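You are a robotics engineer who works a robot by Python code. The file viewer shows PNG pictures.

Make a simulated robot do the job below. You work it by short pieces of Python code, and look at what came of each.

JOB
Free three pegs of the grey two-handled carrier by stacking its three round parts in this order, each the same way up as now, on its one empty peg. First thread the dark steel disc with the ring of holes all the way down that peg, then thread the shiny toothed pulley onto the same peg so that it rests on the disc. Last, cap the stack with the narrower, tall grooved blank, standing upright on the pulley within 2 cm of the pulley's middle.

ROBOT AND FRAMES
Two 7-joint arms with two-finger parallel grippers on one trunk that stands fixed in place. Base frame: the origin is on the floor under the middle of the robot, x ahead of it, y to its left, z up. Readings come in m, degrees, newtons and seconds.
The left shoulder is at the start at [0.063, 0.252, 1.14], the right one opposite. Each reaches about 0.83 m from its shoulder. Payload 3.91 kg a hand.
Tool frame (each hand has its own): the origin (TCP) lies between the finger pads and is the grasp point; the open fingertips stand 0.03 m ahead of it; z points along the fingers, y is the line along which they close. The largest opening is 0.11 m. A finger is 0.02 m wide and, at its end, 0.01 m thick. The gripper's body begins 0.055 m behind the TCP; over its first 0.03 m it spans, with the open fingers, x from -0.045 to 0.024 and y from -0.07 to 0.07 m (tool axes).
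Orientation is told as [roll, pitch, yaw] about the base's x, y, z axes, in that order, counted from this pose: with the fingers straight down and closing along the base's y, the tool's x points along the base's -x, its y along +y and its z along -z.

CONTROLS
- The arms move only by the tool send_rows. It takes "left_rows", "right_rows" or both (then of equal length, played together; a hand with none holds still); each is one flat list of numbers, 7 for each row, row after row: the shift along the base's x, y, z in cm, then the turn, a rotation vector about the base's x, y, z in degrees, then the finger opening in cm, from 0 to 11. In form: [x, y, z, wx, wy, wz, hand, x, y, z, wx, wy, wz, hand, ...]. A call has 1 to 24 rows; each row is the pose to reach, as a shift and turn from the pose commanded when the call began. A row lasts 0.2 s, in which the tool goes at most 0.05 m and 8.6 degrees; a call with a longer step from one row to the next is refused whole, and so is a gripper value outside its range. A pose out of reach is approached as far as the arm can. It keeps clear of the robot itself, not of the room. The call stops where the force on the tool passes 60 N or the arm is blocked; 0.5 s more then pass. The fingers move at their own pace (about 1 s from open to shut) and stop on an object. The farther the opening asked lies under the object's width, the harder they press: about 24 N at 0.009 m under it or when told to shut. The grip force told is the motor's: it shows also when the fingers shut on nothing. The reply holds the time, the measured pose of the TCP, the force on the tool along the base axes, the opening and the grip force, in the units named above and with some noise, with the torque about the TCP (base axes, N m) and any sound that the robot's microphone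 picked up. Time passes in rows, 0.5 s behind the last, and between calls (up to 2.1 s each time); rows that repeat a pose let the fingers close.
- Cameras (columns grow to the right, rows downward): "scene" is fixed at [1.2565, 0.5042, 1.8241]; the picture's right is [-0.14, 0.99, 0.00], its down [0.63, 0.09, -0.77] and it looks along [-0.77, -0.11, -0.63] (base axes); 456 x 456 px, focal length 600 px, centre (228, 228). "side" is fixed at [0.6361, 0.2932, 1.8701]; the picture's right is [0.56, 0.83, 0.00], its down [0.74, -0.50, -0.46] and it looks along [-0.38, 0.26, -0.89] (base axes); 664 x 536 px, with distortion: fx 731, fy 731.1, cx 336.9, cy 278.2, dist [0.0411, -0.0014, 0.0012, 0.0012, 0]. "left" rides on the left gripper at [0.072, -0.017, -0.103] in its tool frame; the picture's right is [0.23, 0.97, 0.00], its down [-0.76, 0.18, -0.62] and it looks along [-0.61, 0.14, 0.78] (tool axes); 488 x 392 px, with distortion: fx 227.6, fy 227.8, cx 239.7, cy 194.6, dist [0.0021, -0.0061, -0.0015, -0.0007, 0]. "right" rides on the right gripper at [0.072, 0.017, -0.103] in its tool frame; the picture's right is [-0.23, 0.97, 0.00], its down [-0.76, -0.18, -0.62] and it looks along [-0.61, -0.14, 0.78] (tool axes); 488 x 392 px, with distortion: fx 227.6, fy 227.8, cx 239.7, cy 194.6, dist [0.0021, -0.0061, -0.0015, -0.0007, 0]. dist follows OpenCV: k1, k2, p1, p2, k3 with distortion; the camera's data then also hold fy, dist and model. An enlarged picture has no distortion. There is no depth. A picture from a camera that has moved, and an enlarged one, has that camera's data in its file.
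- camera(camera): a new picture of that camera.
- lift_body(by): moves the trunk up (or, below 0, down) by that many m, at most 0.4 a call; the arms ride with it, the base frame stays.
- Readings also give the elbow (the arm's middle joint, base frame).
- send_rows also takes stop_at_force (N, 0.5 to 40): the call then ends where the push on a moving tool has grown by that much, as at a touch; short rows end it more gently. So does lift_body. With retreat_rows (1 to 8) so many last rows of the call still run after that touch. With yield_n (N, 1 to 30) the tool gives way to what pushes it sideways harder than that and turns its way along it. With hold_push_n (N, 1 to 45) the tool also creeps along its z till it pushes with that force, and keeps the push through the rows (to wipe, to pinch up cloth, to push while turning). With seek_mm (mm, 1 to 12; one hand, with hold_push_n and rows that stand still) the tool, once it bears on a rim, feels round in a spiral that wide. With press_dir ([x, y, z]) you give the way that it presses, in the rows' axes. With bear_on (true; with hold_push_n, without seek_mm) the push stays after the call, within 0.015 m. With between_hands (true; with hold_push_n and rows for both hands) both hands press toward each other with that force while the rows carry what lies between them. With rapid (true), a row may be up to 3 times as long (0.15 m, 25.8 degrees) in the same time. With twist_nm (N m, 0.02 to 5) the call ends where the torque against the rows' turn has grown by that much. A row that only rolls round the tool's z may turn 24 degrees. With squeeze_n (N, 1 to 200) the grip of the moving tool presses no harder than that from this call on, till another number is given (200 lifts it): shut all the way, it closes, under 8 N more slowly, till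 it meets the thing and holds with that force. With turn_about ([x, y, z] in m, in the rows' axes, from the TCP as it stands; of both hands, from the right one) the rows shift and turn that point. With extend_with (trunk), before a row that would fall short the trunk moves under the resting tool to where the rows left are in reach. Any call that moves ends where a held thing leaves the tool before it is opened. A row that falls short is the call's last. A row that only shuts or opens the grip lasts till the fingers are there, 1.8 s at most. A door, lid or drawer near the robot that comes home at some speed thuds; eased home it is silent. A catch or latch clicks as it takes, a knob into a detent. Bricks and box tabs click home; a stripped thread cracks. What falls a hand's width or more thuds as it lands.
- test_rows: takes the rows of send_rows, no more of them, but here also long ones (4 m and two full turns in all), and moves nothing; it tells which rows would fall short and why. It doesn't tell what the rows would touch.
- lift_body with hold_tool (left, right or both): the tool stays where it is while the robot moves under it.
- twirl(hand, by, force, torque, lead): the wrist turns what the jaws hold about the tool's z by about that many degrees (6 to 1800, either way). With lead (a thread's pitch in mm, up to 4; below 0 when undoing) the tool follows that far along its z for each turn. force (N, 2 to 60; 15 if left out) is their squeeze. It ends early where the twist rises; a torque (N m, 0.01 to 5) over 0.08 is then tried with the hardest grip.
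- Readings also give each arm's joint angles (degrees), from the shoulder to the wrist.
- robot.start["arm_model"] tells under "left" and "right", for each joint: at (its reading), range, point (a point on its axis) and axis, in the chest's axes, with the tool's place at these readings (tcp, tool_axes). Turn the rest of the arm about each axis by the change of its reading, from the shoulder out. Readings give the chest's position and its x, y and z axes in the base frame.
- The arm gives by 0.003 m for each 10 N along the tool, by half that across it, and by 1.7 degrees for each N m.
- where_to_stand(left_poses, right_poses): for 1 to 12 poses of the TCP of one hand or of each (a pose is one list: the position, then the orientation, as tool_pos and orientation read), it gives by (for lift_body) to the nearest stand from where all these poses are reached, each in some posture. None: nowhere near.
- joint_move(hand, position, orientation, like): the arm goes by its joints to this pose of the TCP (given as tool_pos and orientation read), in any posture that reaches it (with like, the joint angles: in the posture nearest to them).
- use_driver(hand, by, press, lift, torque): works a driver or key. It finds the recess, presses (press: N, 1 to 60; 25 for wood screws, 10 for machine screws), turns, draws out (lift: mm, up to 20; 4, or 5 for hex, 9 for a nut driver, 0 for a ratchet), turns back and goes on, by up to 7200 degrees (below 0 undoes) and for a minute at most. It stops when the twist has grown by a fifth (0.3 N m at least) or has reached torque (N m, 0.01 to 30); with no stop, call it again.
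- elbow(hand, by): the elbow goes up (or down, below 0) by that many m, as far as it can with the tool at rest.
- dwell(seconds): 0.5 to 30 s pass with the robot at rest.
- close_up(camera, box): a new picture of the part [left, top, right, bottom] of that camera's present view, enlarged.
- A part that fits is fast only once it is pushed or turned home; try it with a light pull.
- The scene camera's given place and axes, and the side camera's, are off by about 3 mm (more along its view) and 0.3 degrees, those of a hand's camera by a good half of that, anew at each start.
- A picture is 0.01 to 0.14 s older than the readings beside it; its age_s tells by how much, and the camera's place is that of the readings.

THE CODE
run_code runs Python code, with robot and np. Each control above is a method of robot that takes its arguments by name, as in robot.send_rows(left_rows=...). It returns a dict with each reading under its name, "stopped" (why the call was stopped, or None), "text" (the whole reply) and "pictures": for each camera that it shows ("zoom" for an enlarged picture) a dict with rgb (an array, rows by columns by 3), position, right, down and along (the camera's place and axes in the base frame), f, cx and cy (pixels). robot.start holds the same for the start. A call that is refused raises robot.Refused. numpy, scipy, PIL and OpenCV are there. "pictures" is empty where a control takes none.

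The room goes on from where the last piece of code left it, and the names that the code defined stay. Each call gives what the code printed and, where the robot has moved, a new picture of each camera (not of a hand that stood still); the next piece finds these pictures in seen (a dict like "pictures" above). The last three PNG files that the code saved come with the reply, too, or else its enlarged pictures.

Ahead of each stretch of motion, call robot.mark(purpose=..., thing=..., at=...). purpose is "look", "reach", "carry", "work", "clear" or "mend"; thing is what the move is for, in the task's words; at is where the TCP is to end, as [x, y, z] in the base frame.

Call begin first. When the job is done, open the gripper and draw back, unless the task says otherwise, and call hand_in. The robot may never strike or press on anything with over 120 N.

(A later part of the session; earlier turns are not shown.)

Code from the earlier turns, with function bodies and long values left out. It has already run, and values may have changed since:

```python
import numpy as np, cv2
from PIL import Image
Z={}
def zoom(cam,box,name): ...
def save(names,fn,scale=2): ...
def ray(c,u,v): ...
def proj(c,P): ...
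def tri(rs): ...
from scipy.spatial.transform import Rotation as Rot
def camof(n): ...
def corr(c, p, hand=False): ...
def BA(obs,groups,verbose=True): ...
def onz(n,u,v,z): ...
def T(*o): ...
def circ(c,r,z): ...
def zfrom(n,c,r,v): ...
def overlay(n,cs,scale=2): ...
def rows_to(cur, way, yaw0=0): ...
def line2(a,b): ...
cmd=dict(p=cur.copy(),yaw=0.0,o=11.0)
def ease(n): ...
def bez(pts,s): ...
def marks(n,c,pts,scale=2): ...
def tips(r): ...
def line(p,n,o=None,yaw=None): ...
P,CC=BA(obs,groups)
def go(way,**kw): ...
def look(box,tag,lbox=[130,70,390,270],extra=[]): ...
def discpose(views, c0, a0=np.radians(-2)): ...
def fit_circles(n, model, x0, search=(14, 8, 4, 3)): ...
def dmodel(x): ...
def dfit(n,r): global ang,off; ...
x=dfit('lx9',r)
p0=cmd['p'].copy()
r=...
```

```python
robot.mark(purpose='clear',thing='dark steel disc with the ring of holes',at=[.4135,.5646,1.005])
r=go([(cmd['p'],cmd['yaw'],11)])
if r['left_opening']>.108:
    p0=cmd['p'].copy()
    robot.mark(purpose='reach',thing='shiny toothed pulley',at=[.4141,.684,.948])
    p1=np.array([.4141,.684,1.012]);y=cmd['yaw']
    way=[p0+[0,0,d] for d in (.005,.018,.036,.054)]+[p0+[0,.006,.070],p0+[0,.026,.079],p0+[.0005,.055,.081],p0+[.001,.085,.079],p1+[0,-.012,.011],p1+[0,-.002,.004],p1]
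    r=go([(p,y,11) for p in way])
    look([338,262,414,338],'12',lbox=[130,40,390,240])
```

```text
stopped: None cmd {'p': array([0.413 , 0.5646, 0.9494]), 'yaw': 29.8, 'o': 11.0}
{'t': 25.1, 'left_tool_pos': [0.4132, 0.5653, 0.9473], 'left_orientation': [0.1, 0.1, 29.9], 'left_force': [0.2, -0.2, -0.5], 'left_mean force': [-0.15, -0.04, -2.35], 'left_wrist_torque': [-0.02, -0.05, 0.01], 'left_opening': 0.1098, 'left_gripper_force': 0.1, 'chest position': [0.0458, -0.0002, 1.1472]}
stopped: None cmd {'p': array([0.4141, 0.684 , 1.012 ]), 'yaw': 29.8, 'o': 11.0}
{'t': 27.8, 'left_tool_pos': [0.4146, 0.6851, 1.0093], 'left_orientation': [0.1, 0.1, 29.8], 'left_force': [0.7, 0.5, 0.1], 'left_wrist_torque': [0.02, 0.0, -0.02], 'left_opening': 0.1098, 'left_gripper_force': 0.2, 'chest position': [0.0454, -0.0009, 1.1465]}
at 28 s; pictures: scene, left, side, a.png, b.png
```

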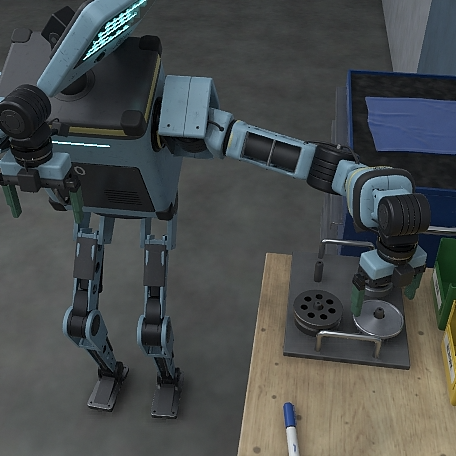

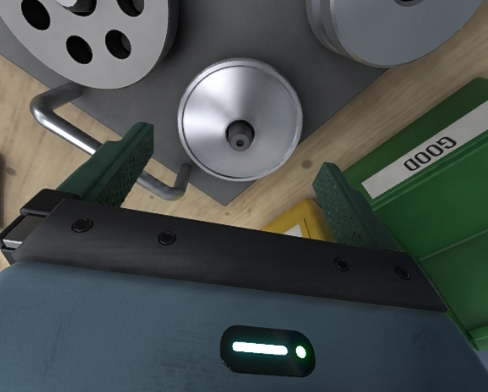

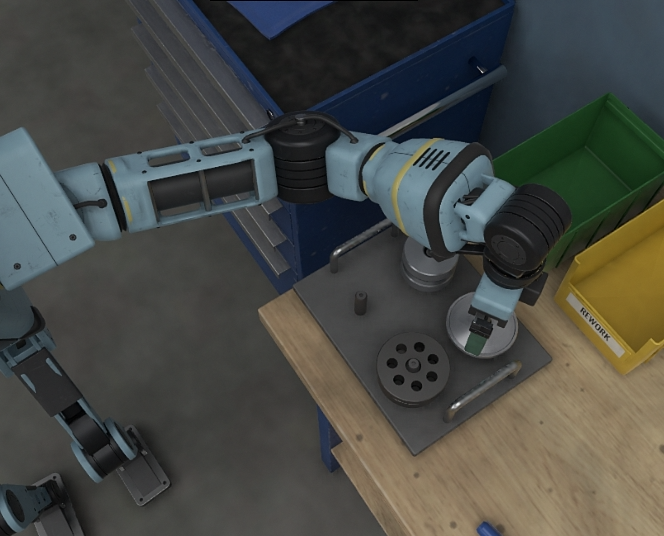

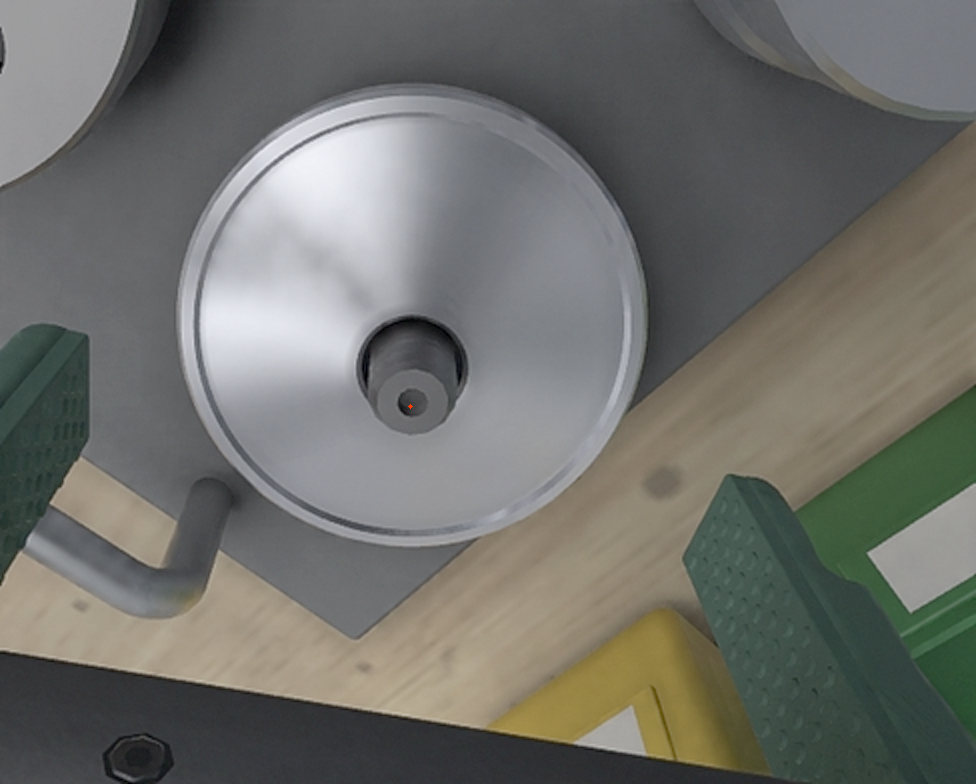

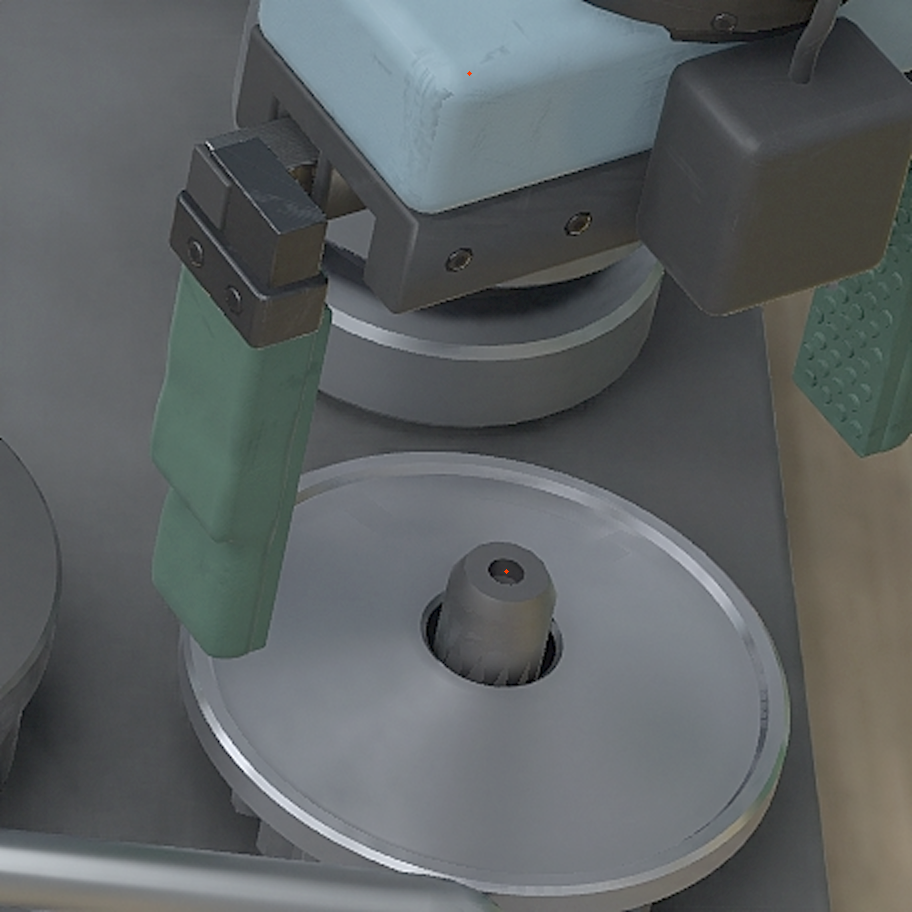

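```python
def tcp_cam(n,r):
    R=Rot.from_euler('xyz',r['left_orientation'],degrees=True).as_matrix()
    return Z[n]['position']-R@np.array([-.0722,-.0168,.1043])
est=(tcp_cam('lx12',r)+r['left_tool_pos'])/2
print(r['left_elbow'],tcp_cam('lx12',r),est,onz('lx12',412.5/2,403/2,P['pegP'][2]))
assert r['left_elbow'][2]>1.05
want=np.array([.4137,.6838,.9485])
r=go(line(cmd['p']+want-est,7))
look([338,262,414,338],'13')
print(r['left_elbow'],tcp_cam('lx13',r))
```

```text
[0.1437, 0.5761, 1.1054] [0.4147 0.6841 1.0098] [0.4146 0.6846 1.0096] [0.4132 0.6837 0.9638]
stopped: None cmd {'p': array([0.4132, 0.6832, 0.9509]), 'yaw': 29.8, 'o': 11.0}
{'t': 29.5, 'left_tool_pos': [0.4144, 0.683, 0.9493], 'left_orientation': [0.1, 0.0, 29.9], 'left_force': [-0.9, 0.1, -0.5], 'left_wrist_torque': [-0.03, -0.01, -0.01], 'left_opening': 0.1098, 'left_gripper_force': 0.1, 'chest position': [0.0453, -0.001, 1.1465]}
[0.1274, 0.5772, 1.0995] [0.4145 0.6832 0.9493]
at 30 s; pictures: scene, left, side, a.png, b.png
```

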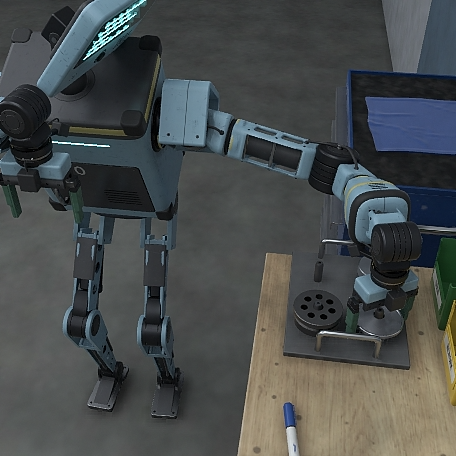

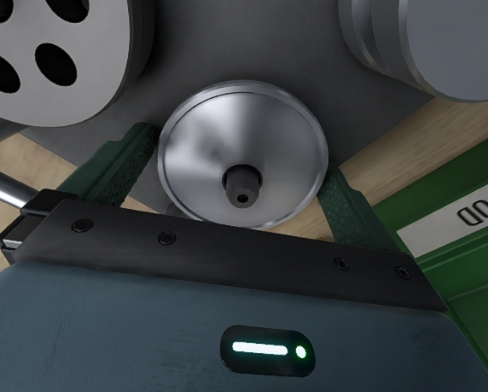

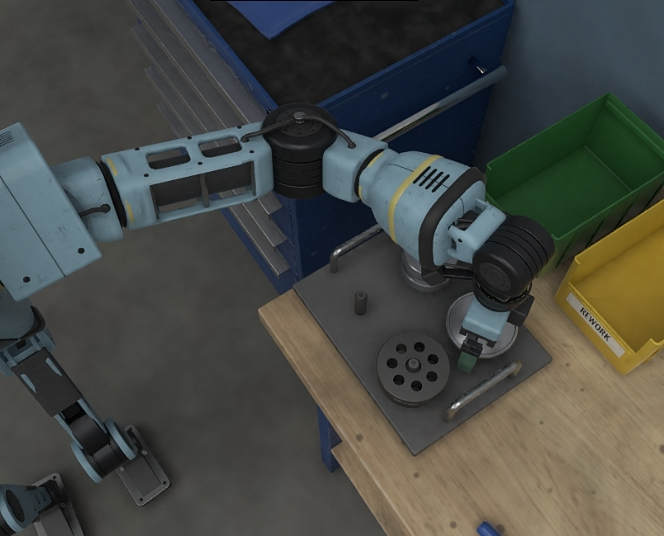

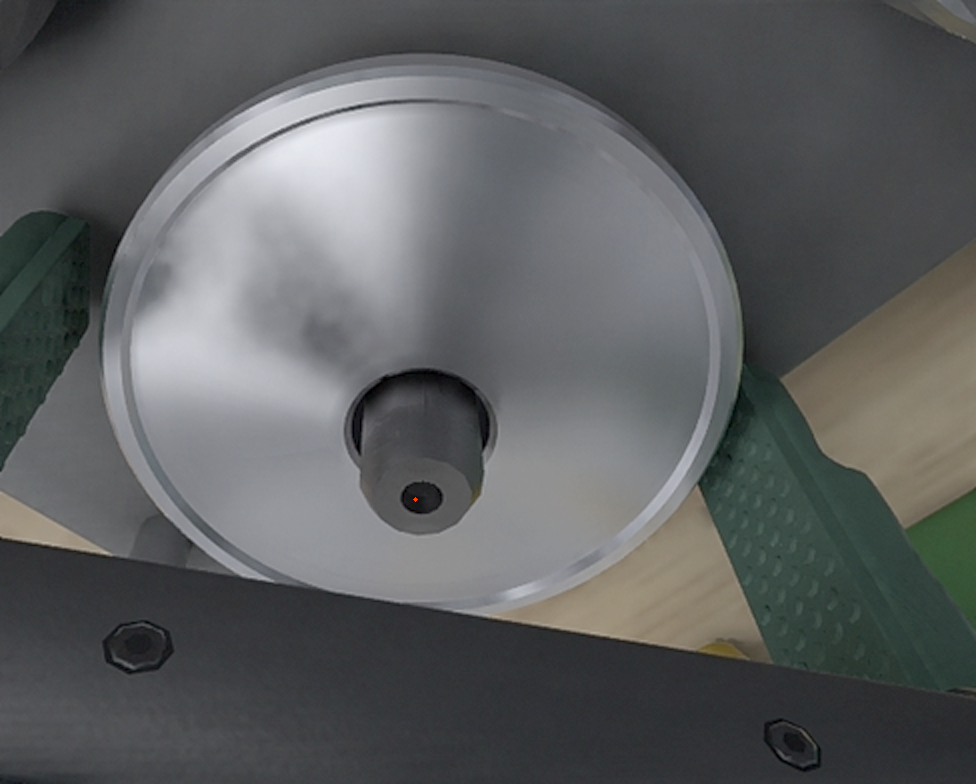

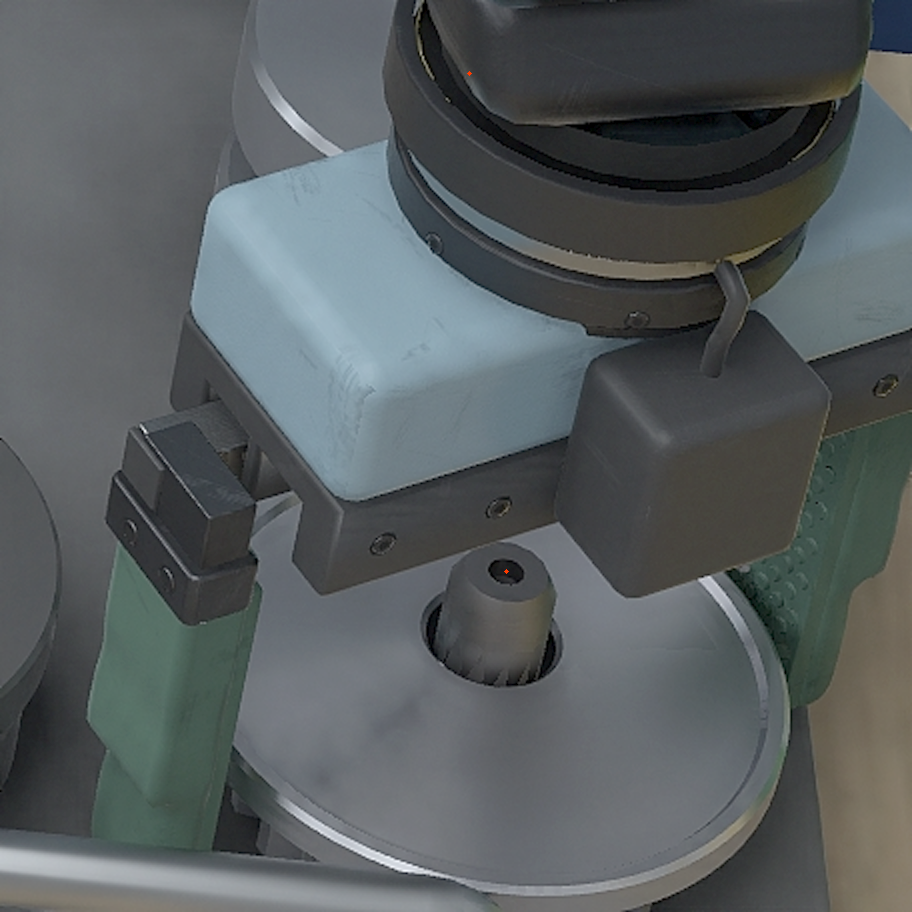

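```python
r=go([(cmd['p'],cmd['yaw'],0)])
assert .094<r['left_opening']<.101
robot.mark(purpose='carry',thing='shiny toothed pulley',at=[.4139,.5638,.990])
p0=cmd['p'].copy()
r=go([(p0+np.array([-.0005,.0007,0])*min(1,(i+1)/3)+[0,0,.030*s],cmd['yaw'],0) for i,s in enumerate(ease(10))])
look([342,262,418,338],'14')
print(tcp_cam('lx14',r))
```

```text
stopped: None cmd {'p': array([0.4132, 0.6832, 0.9509]), 'yaw': 29.8, 'o': 0.0}
{'t': 30.6, 'left_tool_pos': [0.4144, 0.6832, 0.9494], 'left_orientation': [0.1, 0.0, 29.9], 'left_force': [0.7, 1.0, 0.0], 'left_mean force': [-0.2, -0.11, 0.1], 'left_wrist_torque': [-0.16, -0.03, 0.05], 'left_opening': 0.0977, 'left_gripper_force': 24.6, 'chest position': [0.0453, -0.0009, 1.1465]}
stopped: None cmd {'p': array([0.4127, 0.6839, 0.9809]), 'yaw': 29.8, 'o': 0.0}
{'t': 33.7, 'left_tool_pos': [0.4134, 0.6845, 0.9787], 'left_orientation': [0.1, 0.0, 29.9], 'left_force': [-0.4, 0.2, -4.7], 'left_wrist_torque': [0.01, 0.04, -0.03], 'left_opening': 0.0977, 'left_gripper_force': 23.8, 'chest position': [0.0455, -0.0006, 1.1465]}
[0.4131 0.6827 0.9792]
at 34 s; pictures: scene, left, side, a.png, b.png
```

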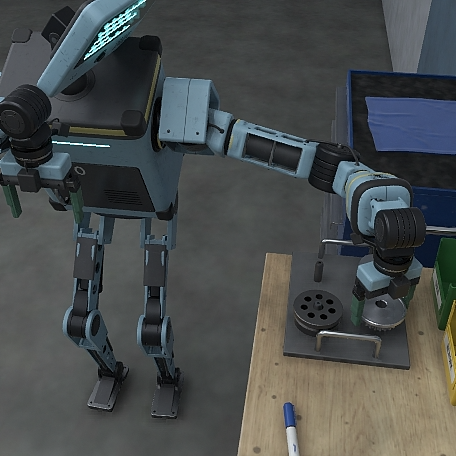

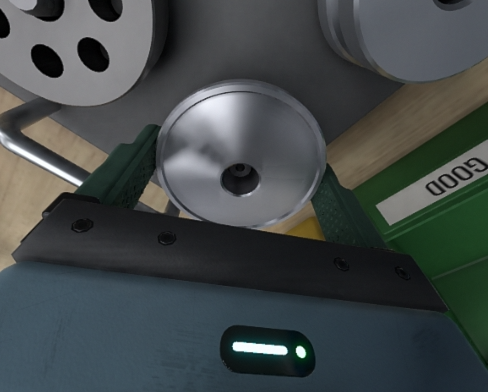

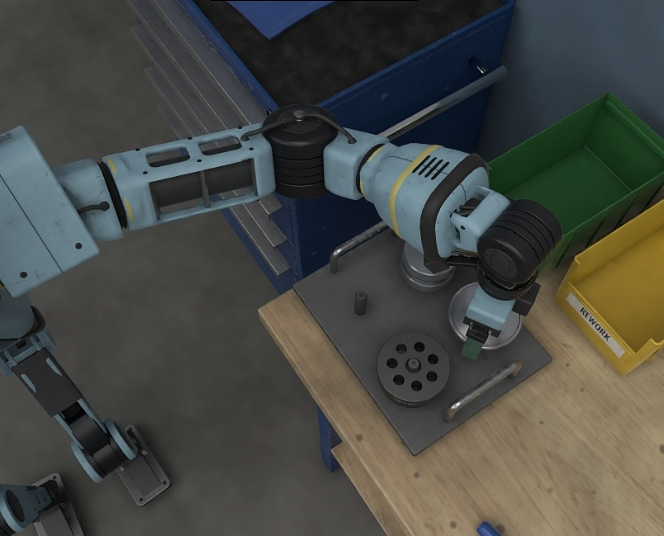

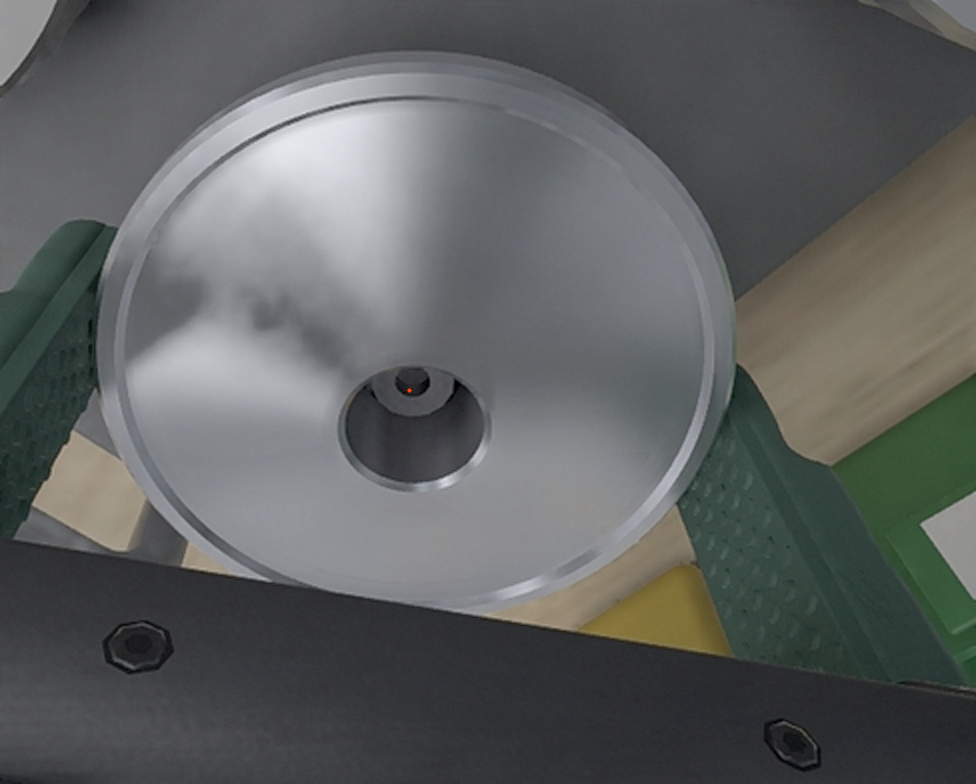

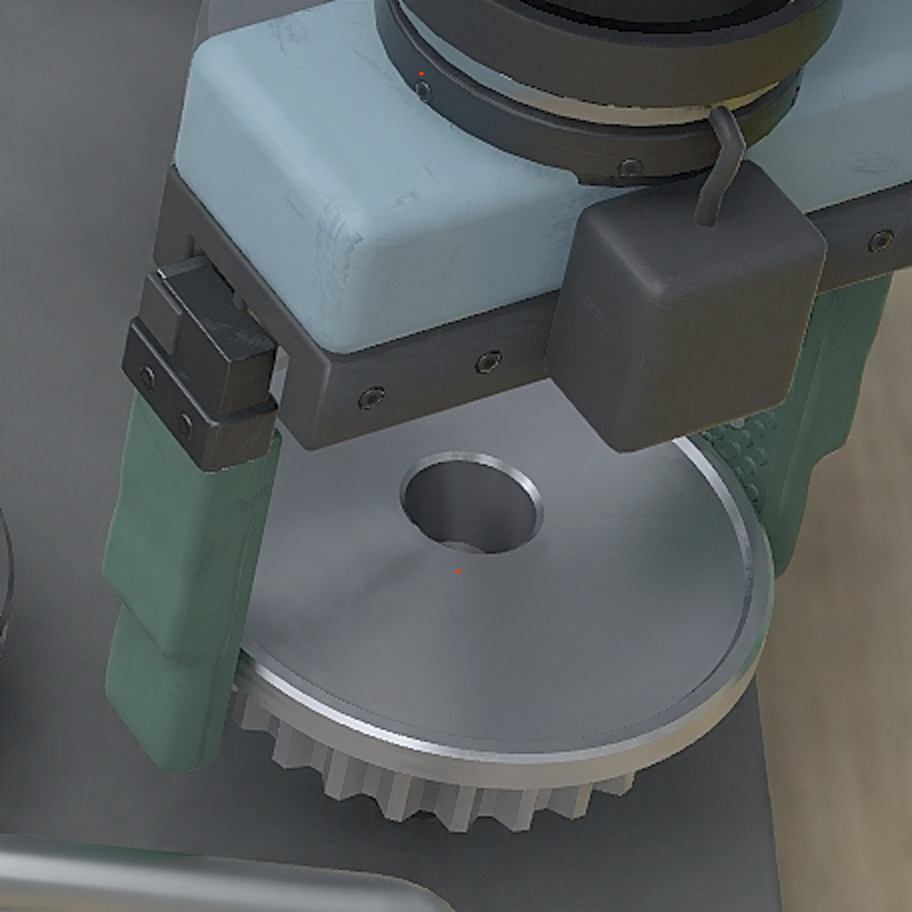

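```python
print(onz('sc_14',472/2,503/2,.9782))
p0=cmd['p'].copy();y=cmd['yaw']
d=[(0,0,.004),(0,0,.013),(0,0,.024),(0,0,.034),(0,-.005,.042),(0,-.019,.046),(0,-.041,.047),(0,-.066,.047),(0,-.09,.045),(0,-.108,.041),(0,-.118,.035),(0,-.120,.030)]
r=go([(p0+np.array(a),y,0) for a in d])
look([280,250,356,326],'15')
zoom('side',[360,315,471,405],'si_15')
est=(tcp_cam('lx15',r)+r['left_tool_pos'])/2;print(est)
Image.fromarray(overlay('si_15',[(P['pegE'],.0492,est[2]-.0078)])).save('c.png')
```

```text
[0.4125 0.684  0.9782]
stopped: None cmd {'p': array([0.4127, 0.5639, 1.0109]), 'yaw': 29.8, 'o': 0.0}
{'t': 36.5, 'left_tool_pos': [0.4143, 0.5651, 1.0099], 'left_orientation': [0.1, 0.0, 29.9], 'left_force': [-0.1, 0.6, -5.6], 'left_wrist_torque': [0.01, 0.01, 0.01], 'left_opening': 0.0977, 'left_gripper_force': 23.9, 'chest position': [0.0453, 0.0012, 1.1487]}
[0.4139 0.5645 1.0097]
at 37 s; pictures: scene, left, side, a.png, b.png, c.png
```

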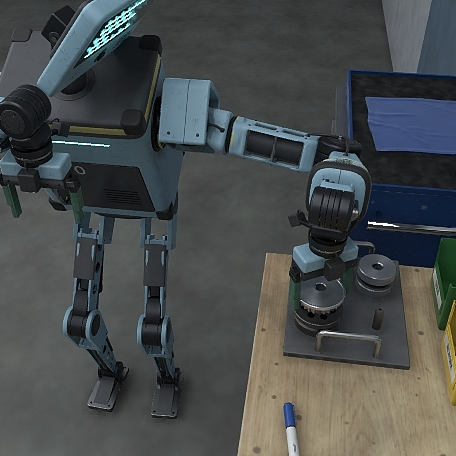

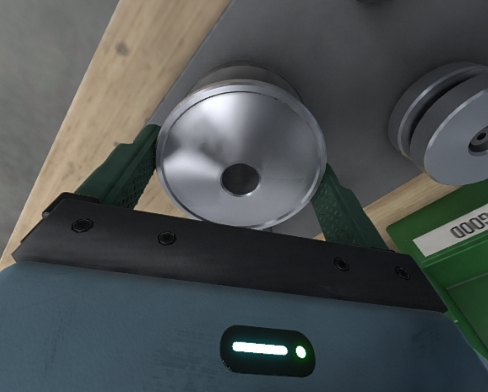

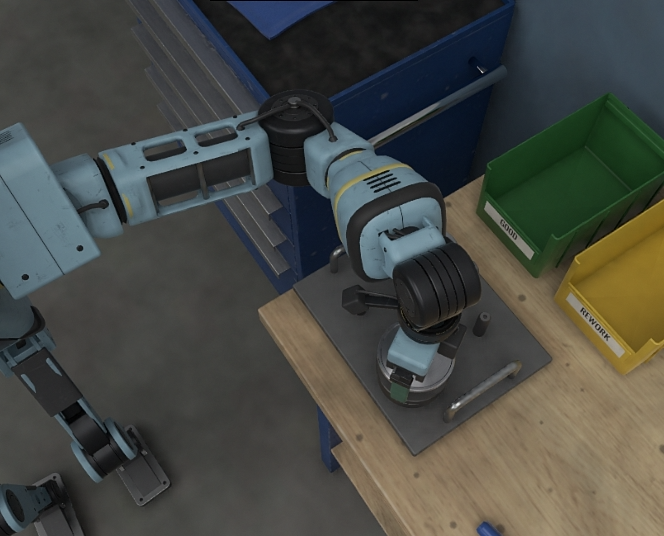

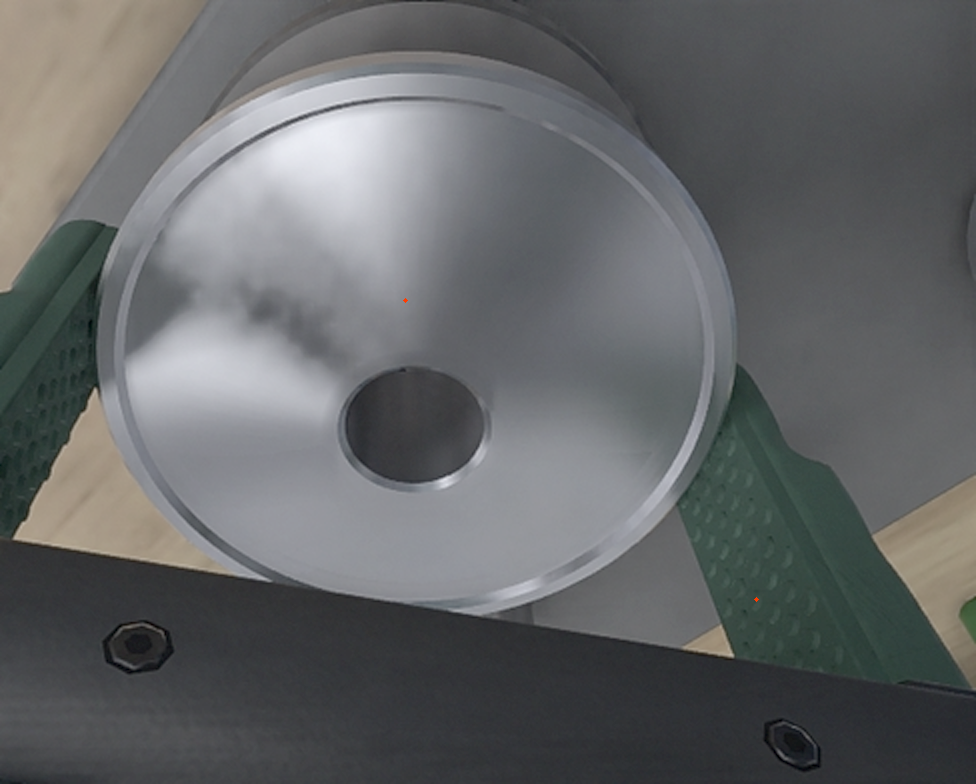

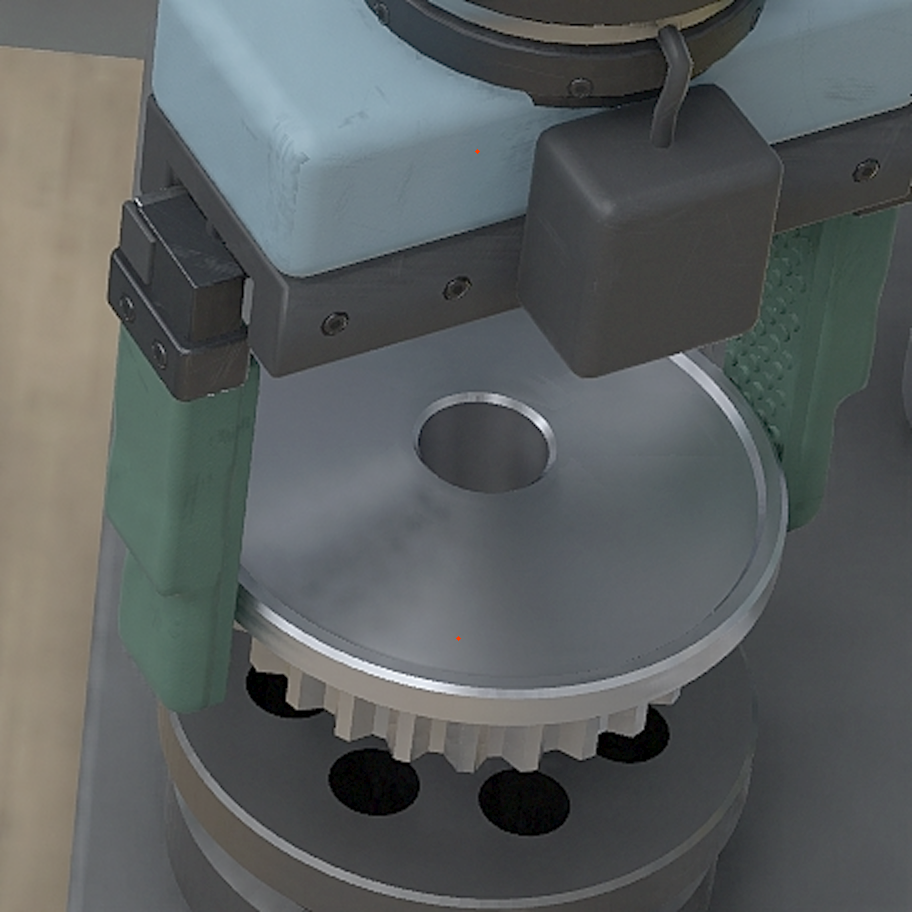

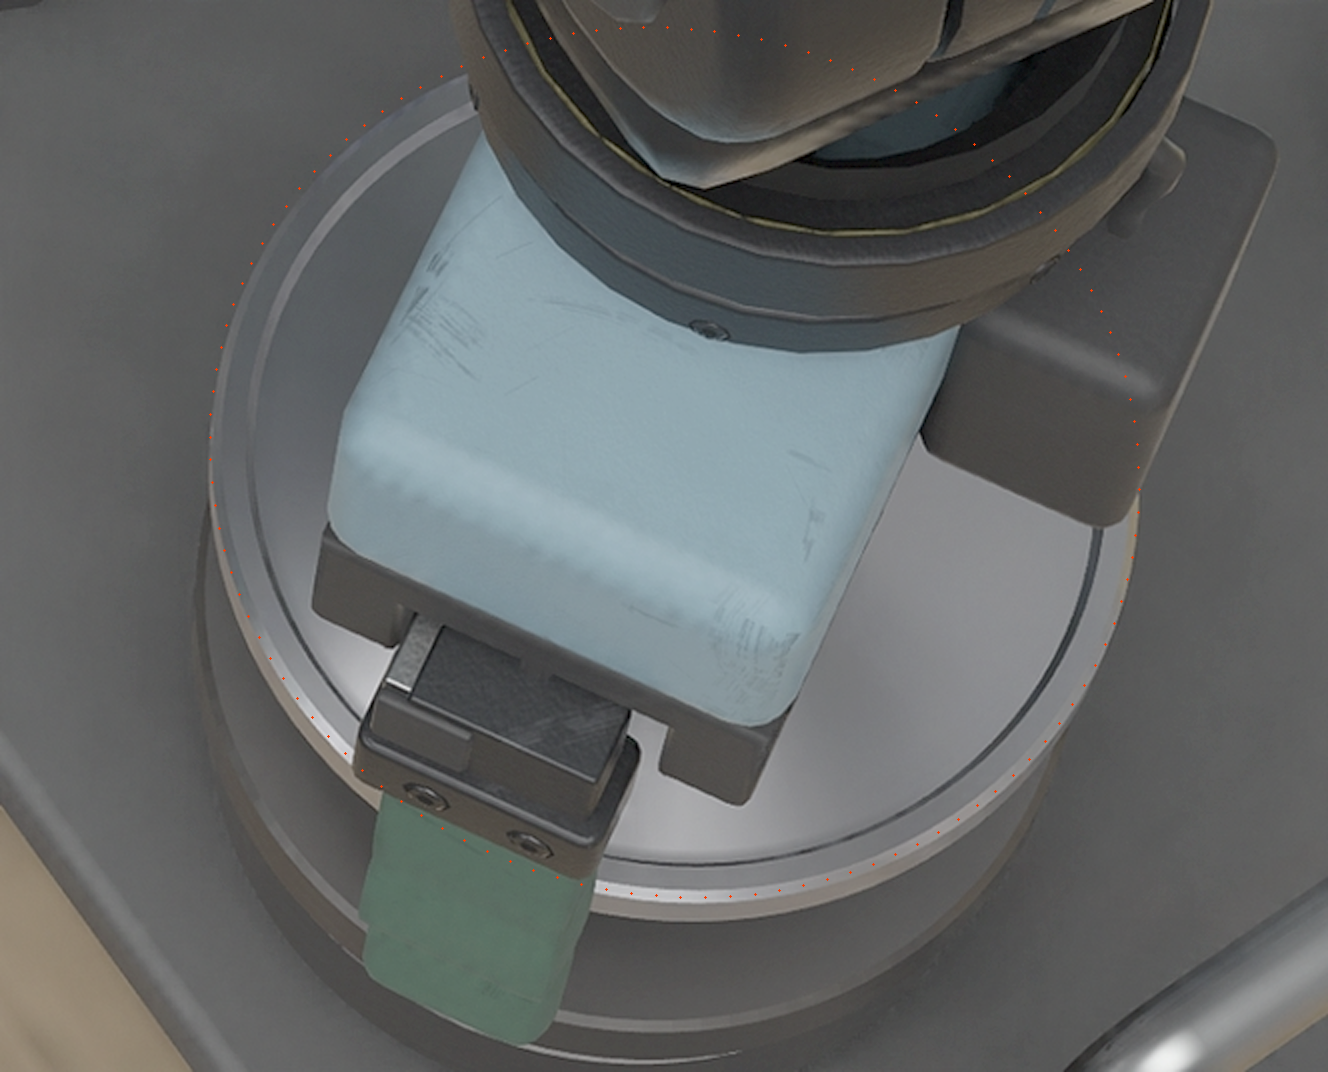

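```python
print(onz('sc_15',485/2,442.5/2,1.008))
r=go(line(cmd['p']+[-.0003,0,-.023],9),stop_at_force=6)
look([280,255,356,331],'16')
print(tcp_cam('lx16',r))
```

```text
[0.413  0.5638 1.008 ]
stopped: None cmd {'p': array([0.4124, 0.5639, 0.9879]), 'yaw': 29.8, 'o': 0.0}
{'t': 38.7, 'left_tool_pos': [0.4118, 0.5637, 0.9894], 'left_orientation': [0.1, 0.0, 29.9], 'left_force': [-1.0, -0.5, -1.1], 'left_wrist_torque': [0.14, 0.03, 0.0], 'left_opening': 0.0977, 'left_gripper_force': 24.4, 'chest position': [0.045, 0.0009, 1.1487]}
[0.4112 0.5628 0.9885]
at 39 s; pictures: scene, left, side, a.png, b.png
```

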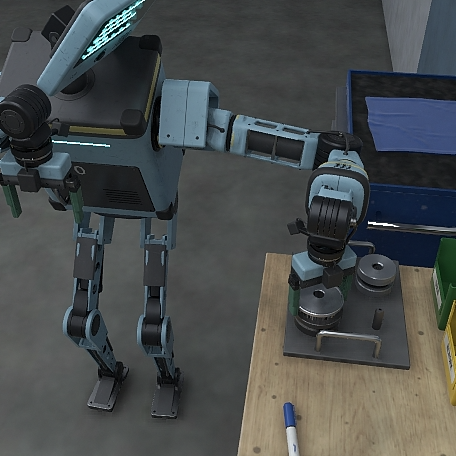

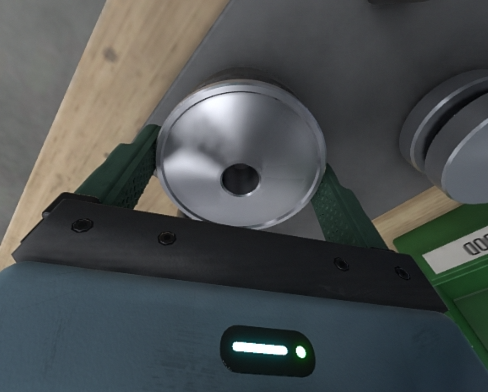

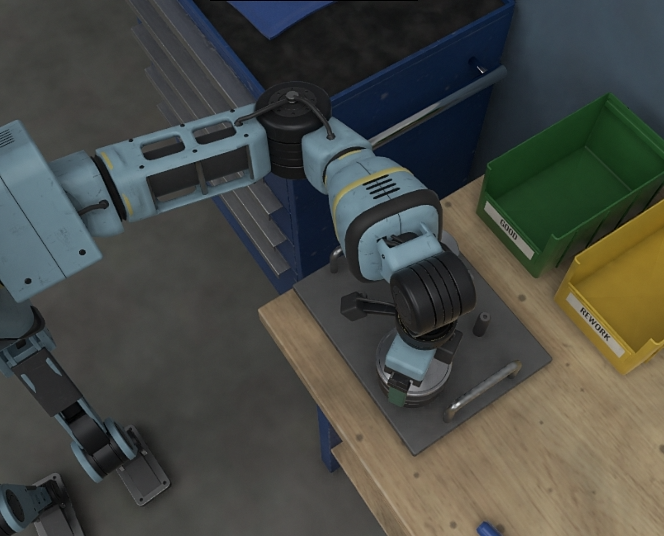

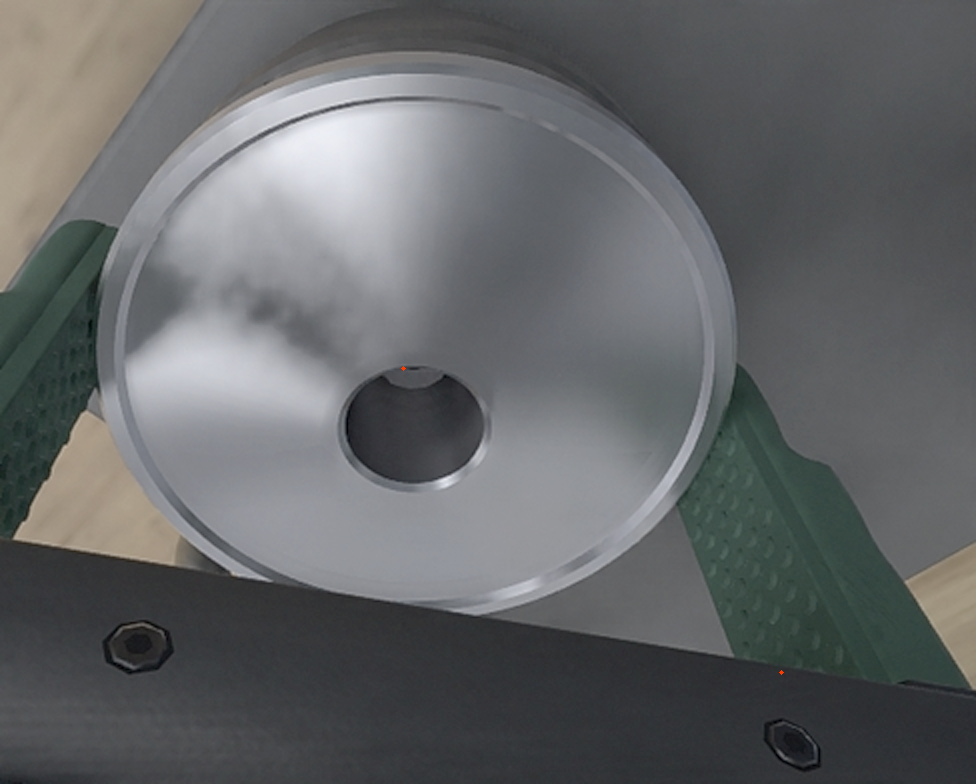

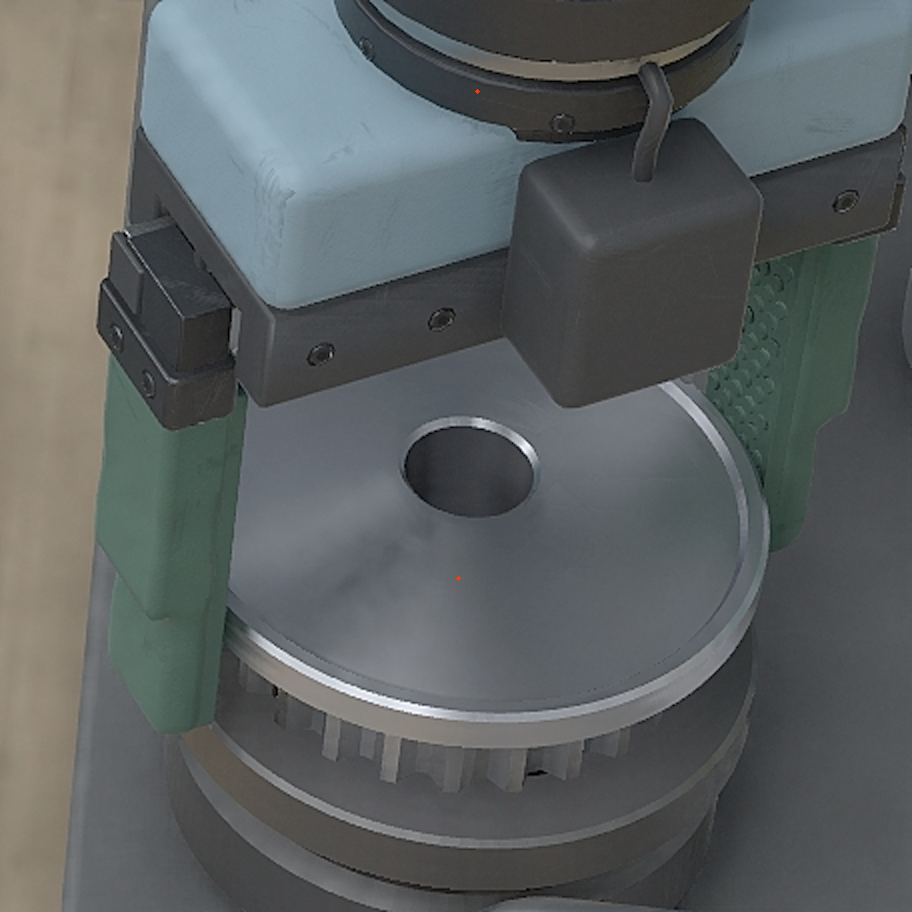

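```python
robot.mark(purpose='clear',thing='shiny toothed pulley',at=[.4124,.5639,1.035])
r=go([(cmd['p'],cmd['yaw'],11)])
if r['left_opening']>.108:
    p0=cmd['p'].copy();y=cmd['yaw']
    robot.mark(purpose='reach',thing='tall grooved blank',at=[.2938,.6841,.951])
    p1=np.array([.2938,.6841,1.015])
    way=[p0+[0,0,d] for d in (.005,.018,.035)]
    for f,z in [(.02,1.038),(.1,1.047),(.25,1.051),(.44,1.051),(.63,1.049),(.8,1.044),(.92,1.035),(.985,1.024),(1,1.015)]:
        q=p0+(p1-p0)*f;q[2]=z;way.append(q)
    r=go([(p,y,11 if i<6 else 10) for i,p in enumerate(way)])
    look([280,262,356,338],'17',lbox=[130,40,390,240])
    zoom('side',[360,315,471,405],'si_17')
    Image.fromarray(overlay('si_17',[])).save('c.png')
    est=(tcp_cam('lx17',r)+r['left_tool_pos'])/2;print(est,r['left_elbow'],r['left_joint angles'])
```

```text
stopped: None cmd {'p': array([0.4124, 0.5639, 0.9879]), 'yaw': 29.8, 'o': 11.0}
{'t': 40.1, 'left_tool_pos': [0.412, 0.564, 0.9895], 'left_orientation': [0.1, 0.0, 29.9], 'left_force': [0.6, 0.6, -0.1], 'left_mean force': [0.05, -0.12, -1.01], 'left_wrist_torque': [0.03, 0.01, 0.0], 'left_opening': 0.1098, 'left_gripper_force': 0.1, 'chest position': [0.045, 0.001, 1.1487]}
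stopped: None cmd {'p': array([0.2938, 0.6841, 1.015 ]), 'yaw': 29.8, 'o': 10.0}
{'t': 42.9, 'left_tool_pos': [0.2929, 0.683, 1.013], 'left_orientation': [0.1, 0.0, 29.9], 'left_force': [-0.3, -1.3, 0.2], 'left_wrist_torque': [0.01, 0.01, -0.04], 'left_opening': 0.1002, 'left_gripper_force': 0.2, 'chest position': [0.045, 0.0009, 1.1487]}
[0.2932 0.6834 1.0132] [0.0091, 0.5697, 1.2313] [67.4, 112.3, -50.0, 90.3, 106.8, -83.3, 13.1]
at 43 s; pictures: scene, left, side, a.png, b.png, c.png
```

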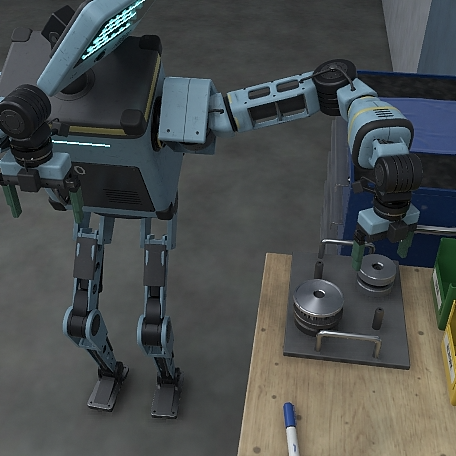

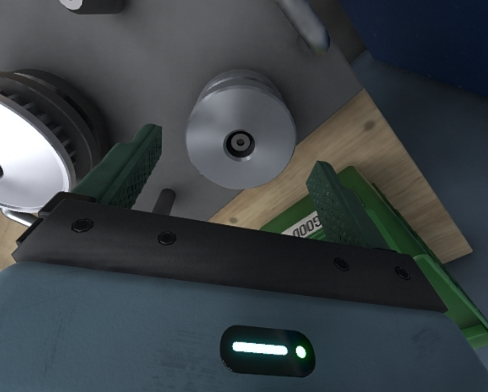

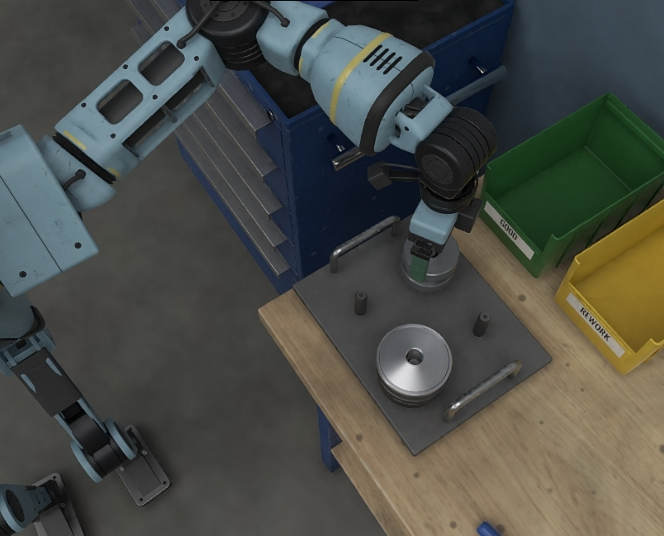

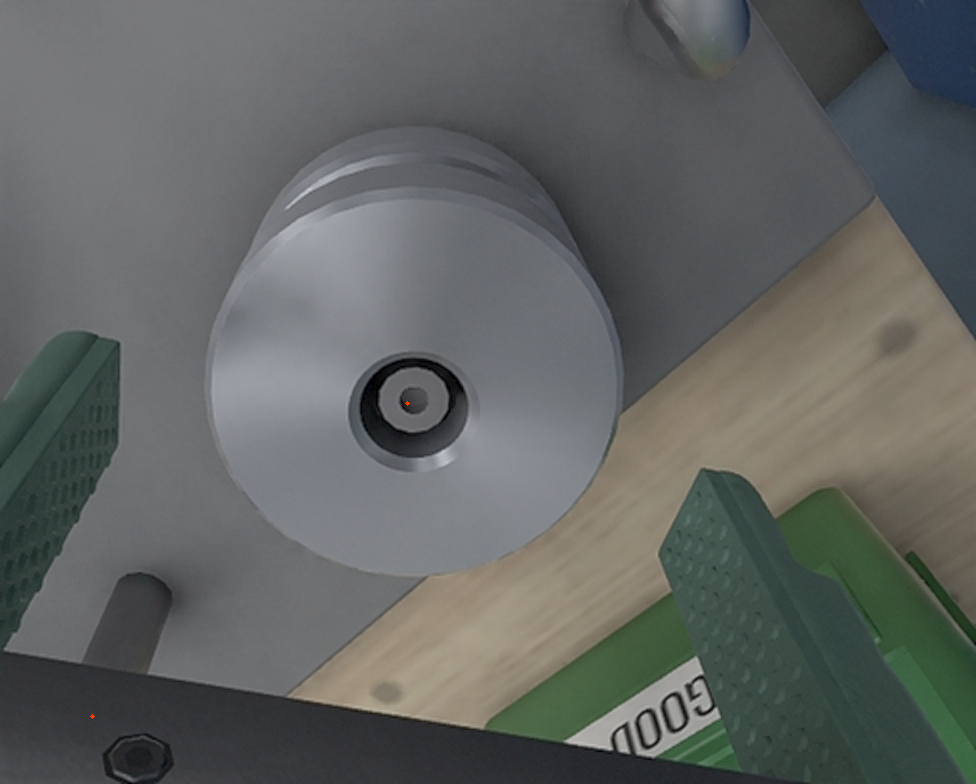

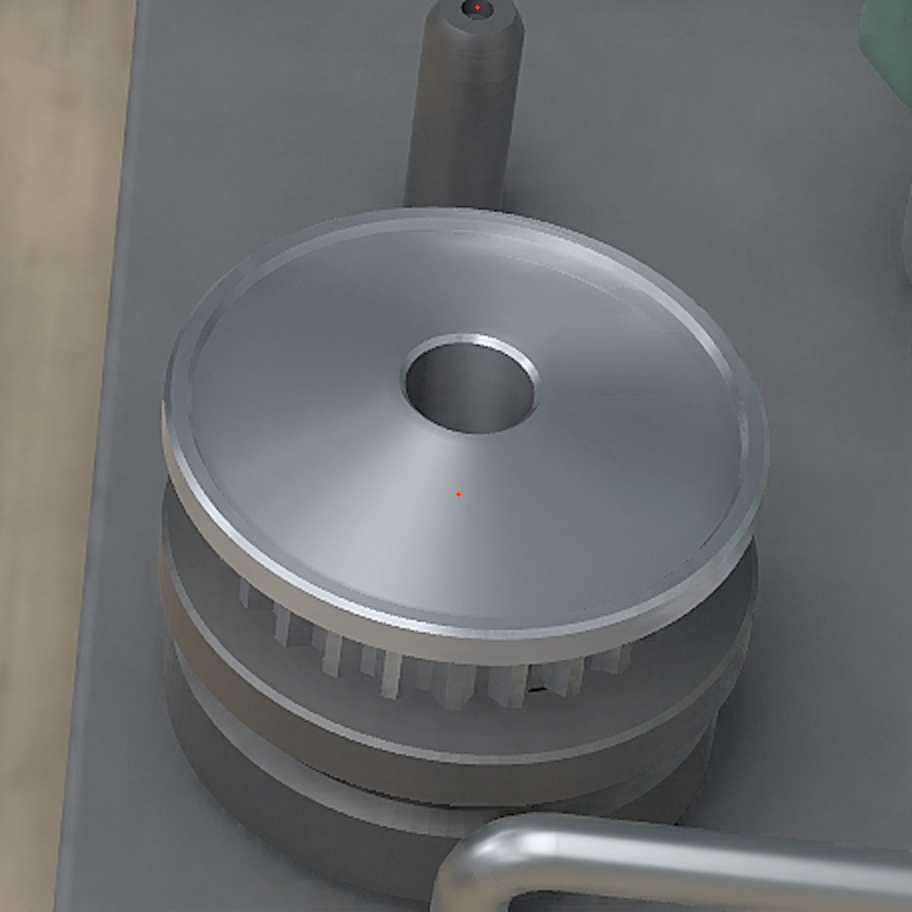

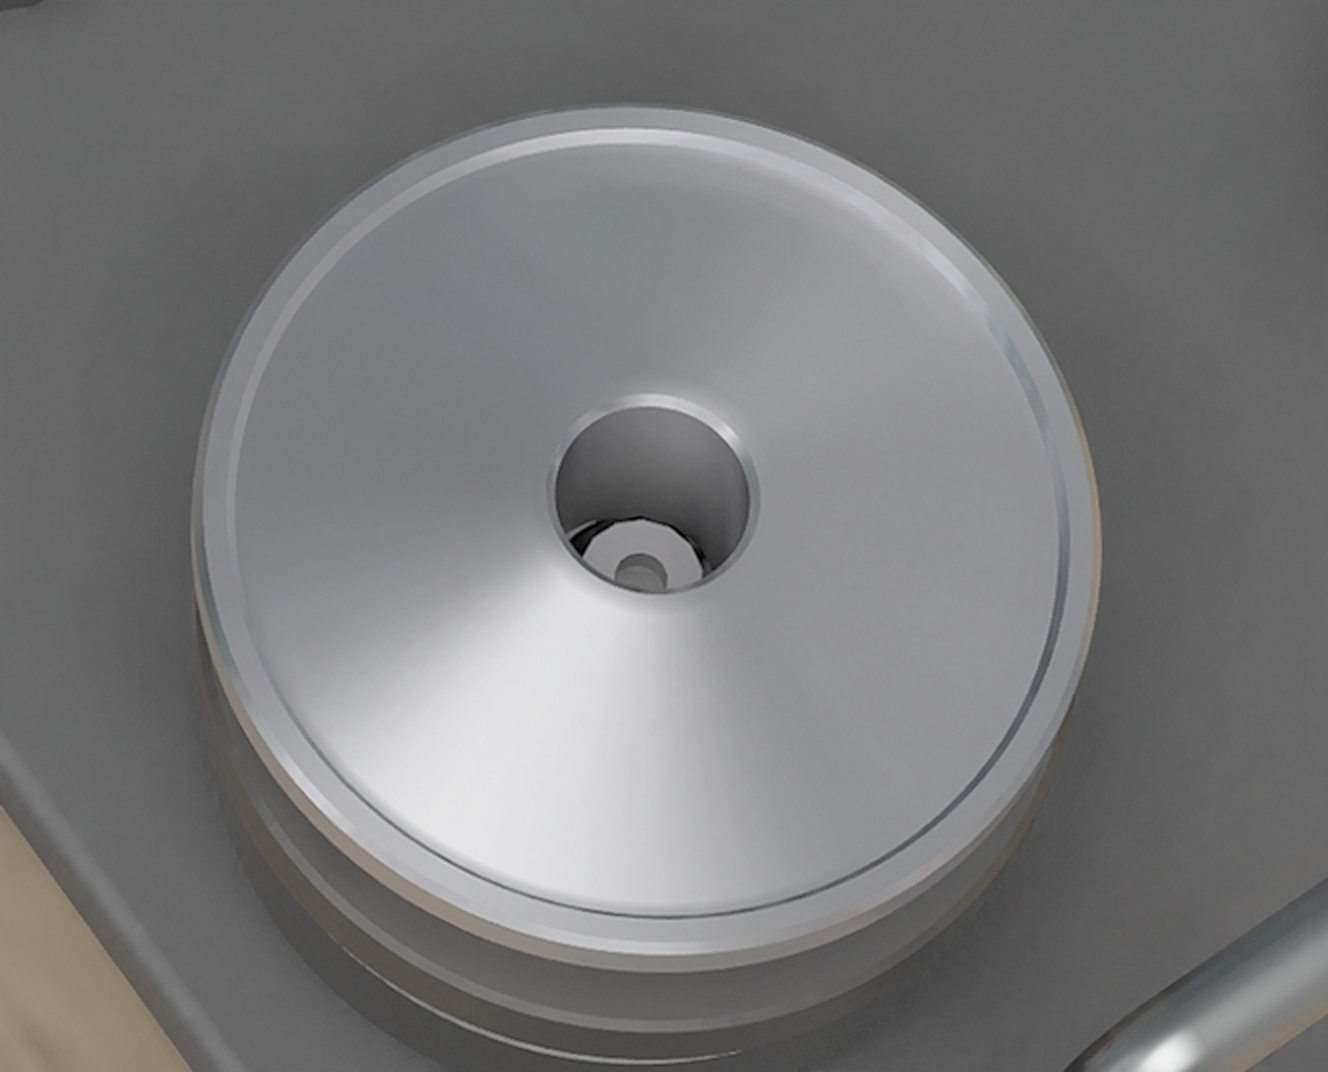

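```python
cP,e=T(('sc_17',471.5/2,383.5/2),('si_17',653.5/2,493.5/2));print('pulley top',cP,e)
print(onz('lx17',414/2,400/2,P['pegB'][2]))
r=go(line([.2943,.6840,.951],7))
look([338,222,414,298],'18')
print(r['left_elbow'],tcp_cam('lx18',r))
```

```text
pulley top [0.4131 0.5633 0.9886] [np.float64(0.11390919521356827), np.float64(0.11390919521366916)]
[0.2926 0.6842 0.9637]
stopped: None cmd {'p': array([0.2943, 0.684 , 0.951 ]), 'yaw': 29.8, 'o': 10.0}
{'t': 44.7, 'left_tool_pos': [0.2946, 0.6843, 0.9518], 'left_orientation': [0.1, 0.0, 29.9], 'left_force': [0.0, -0.3, 0.6], 'left_wrist_torque': [0.01, -0.02, -0.02], 'left_opening': 0.1002, 'left_gripper_force': 0.0, 'chest position': [0.045, 0.0009, 1.1487]}
[0.0196, 0.5729, 1.216] [0.2941 0.6824 0.9493]
at 45 s; pictures: scene, left, side, a.png, b.png
```

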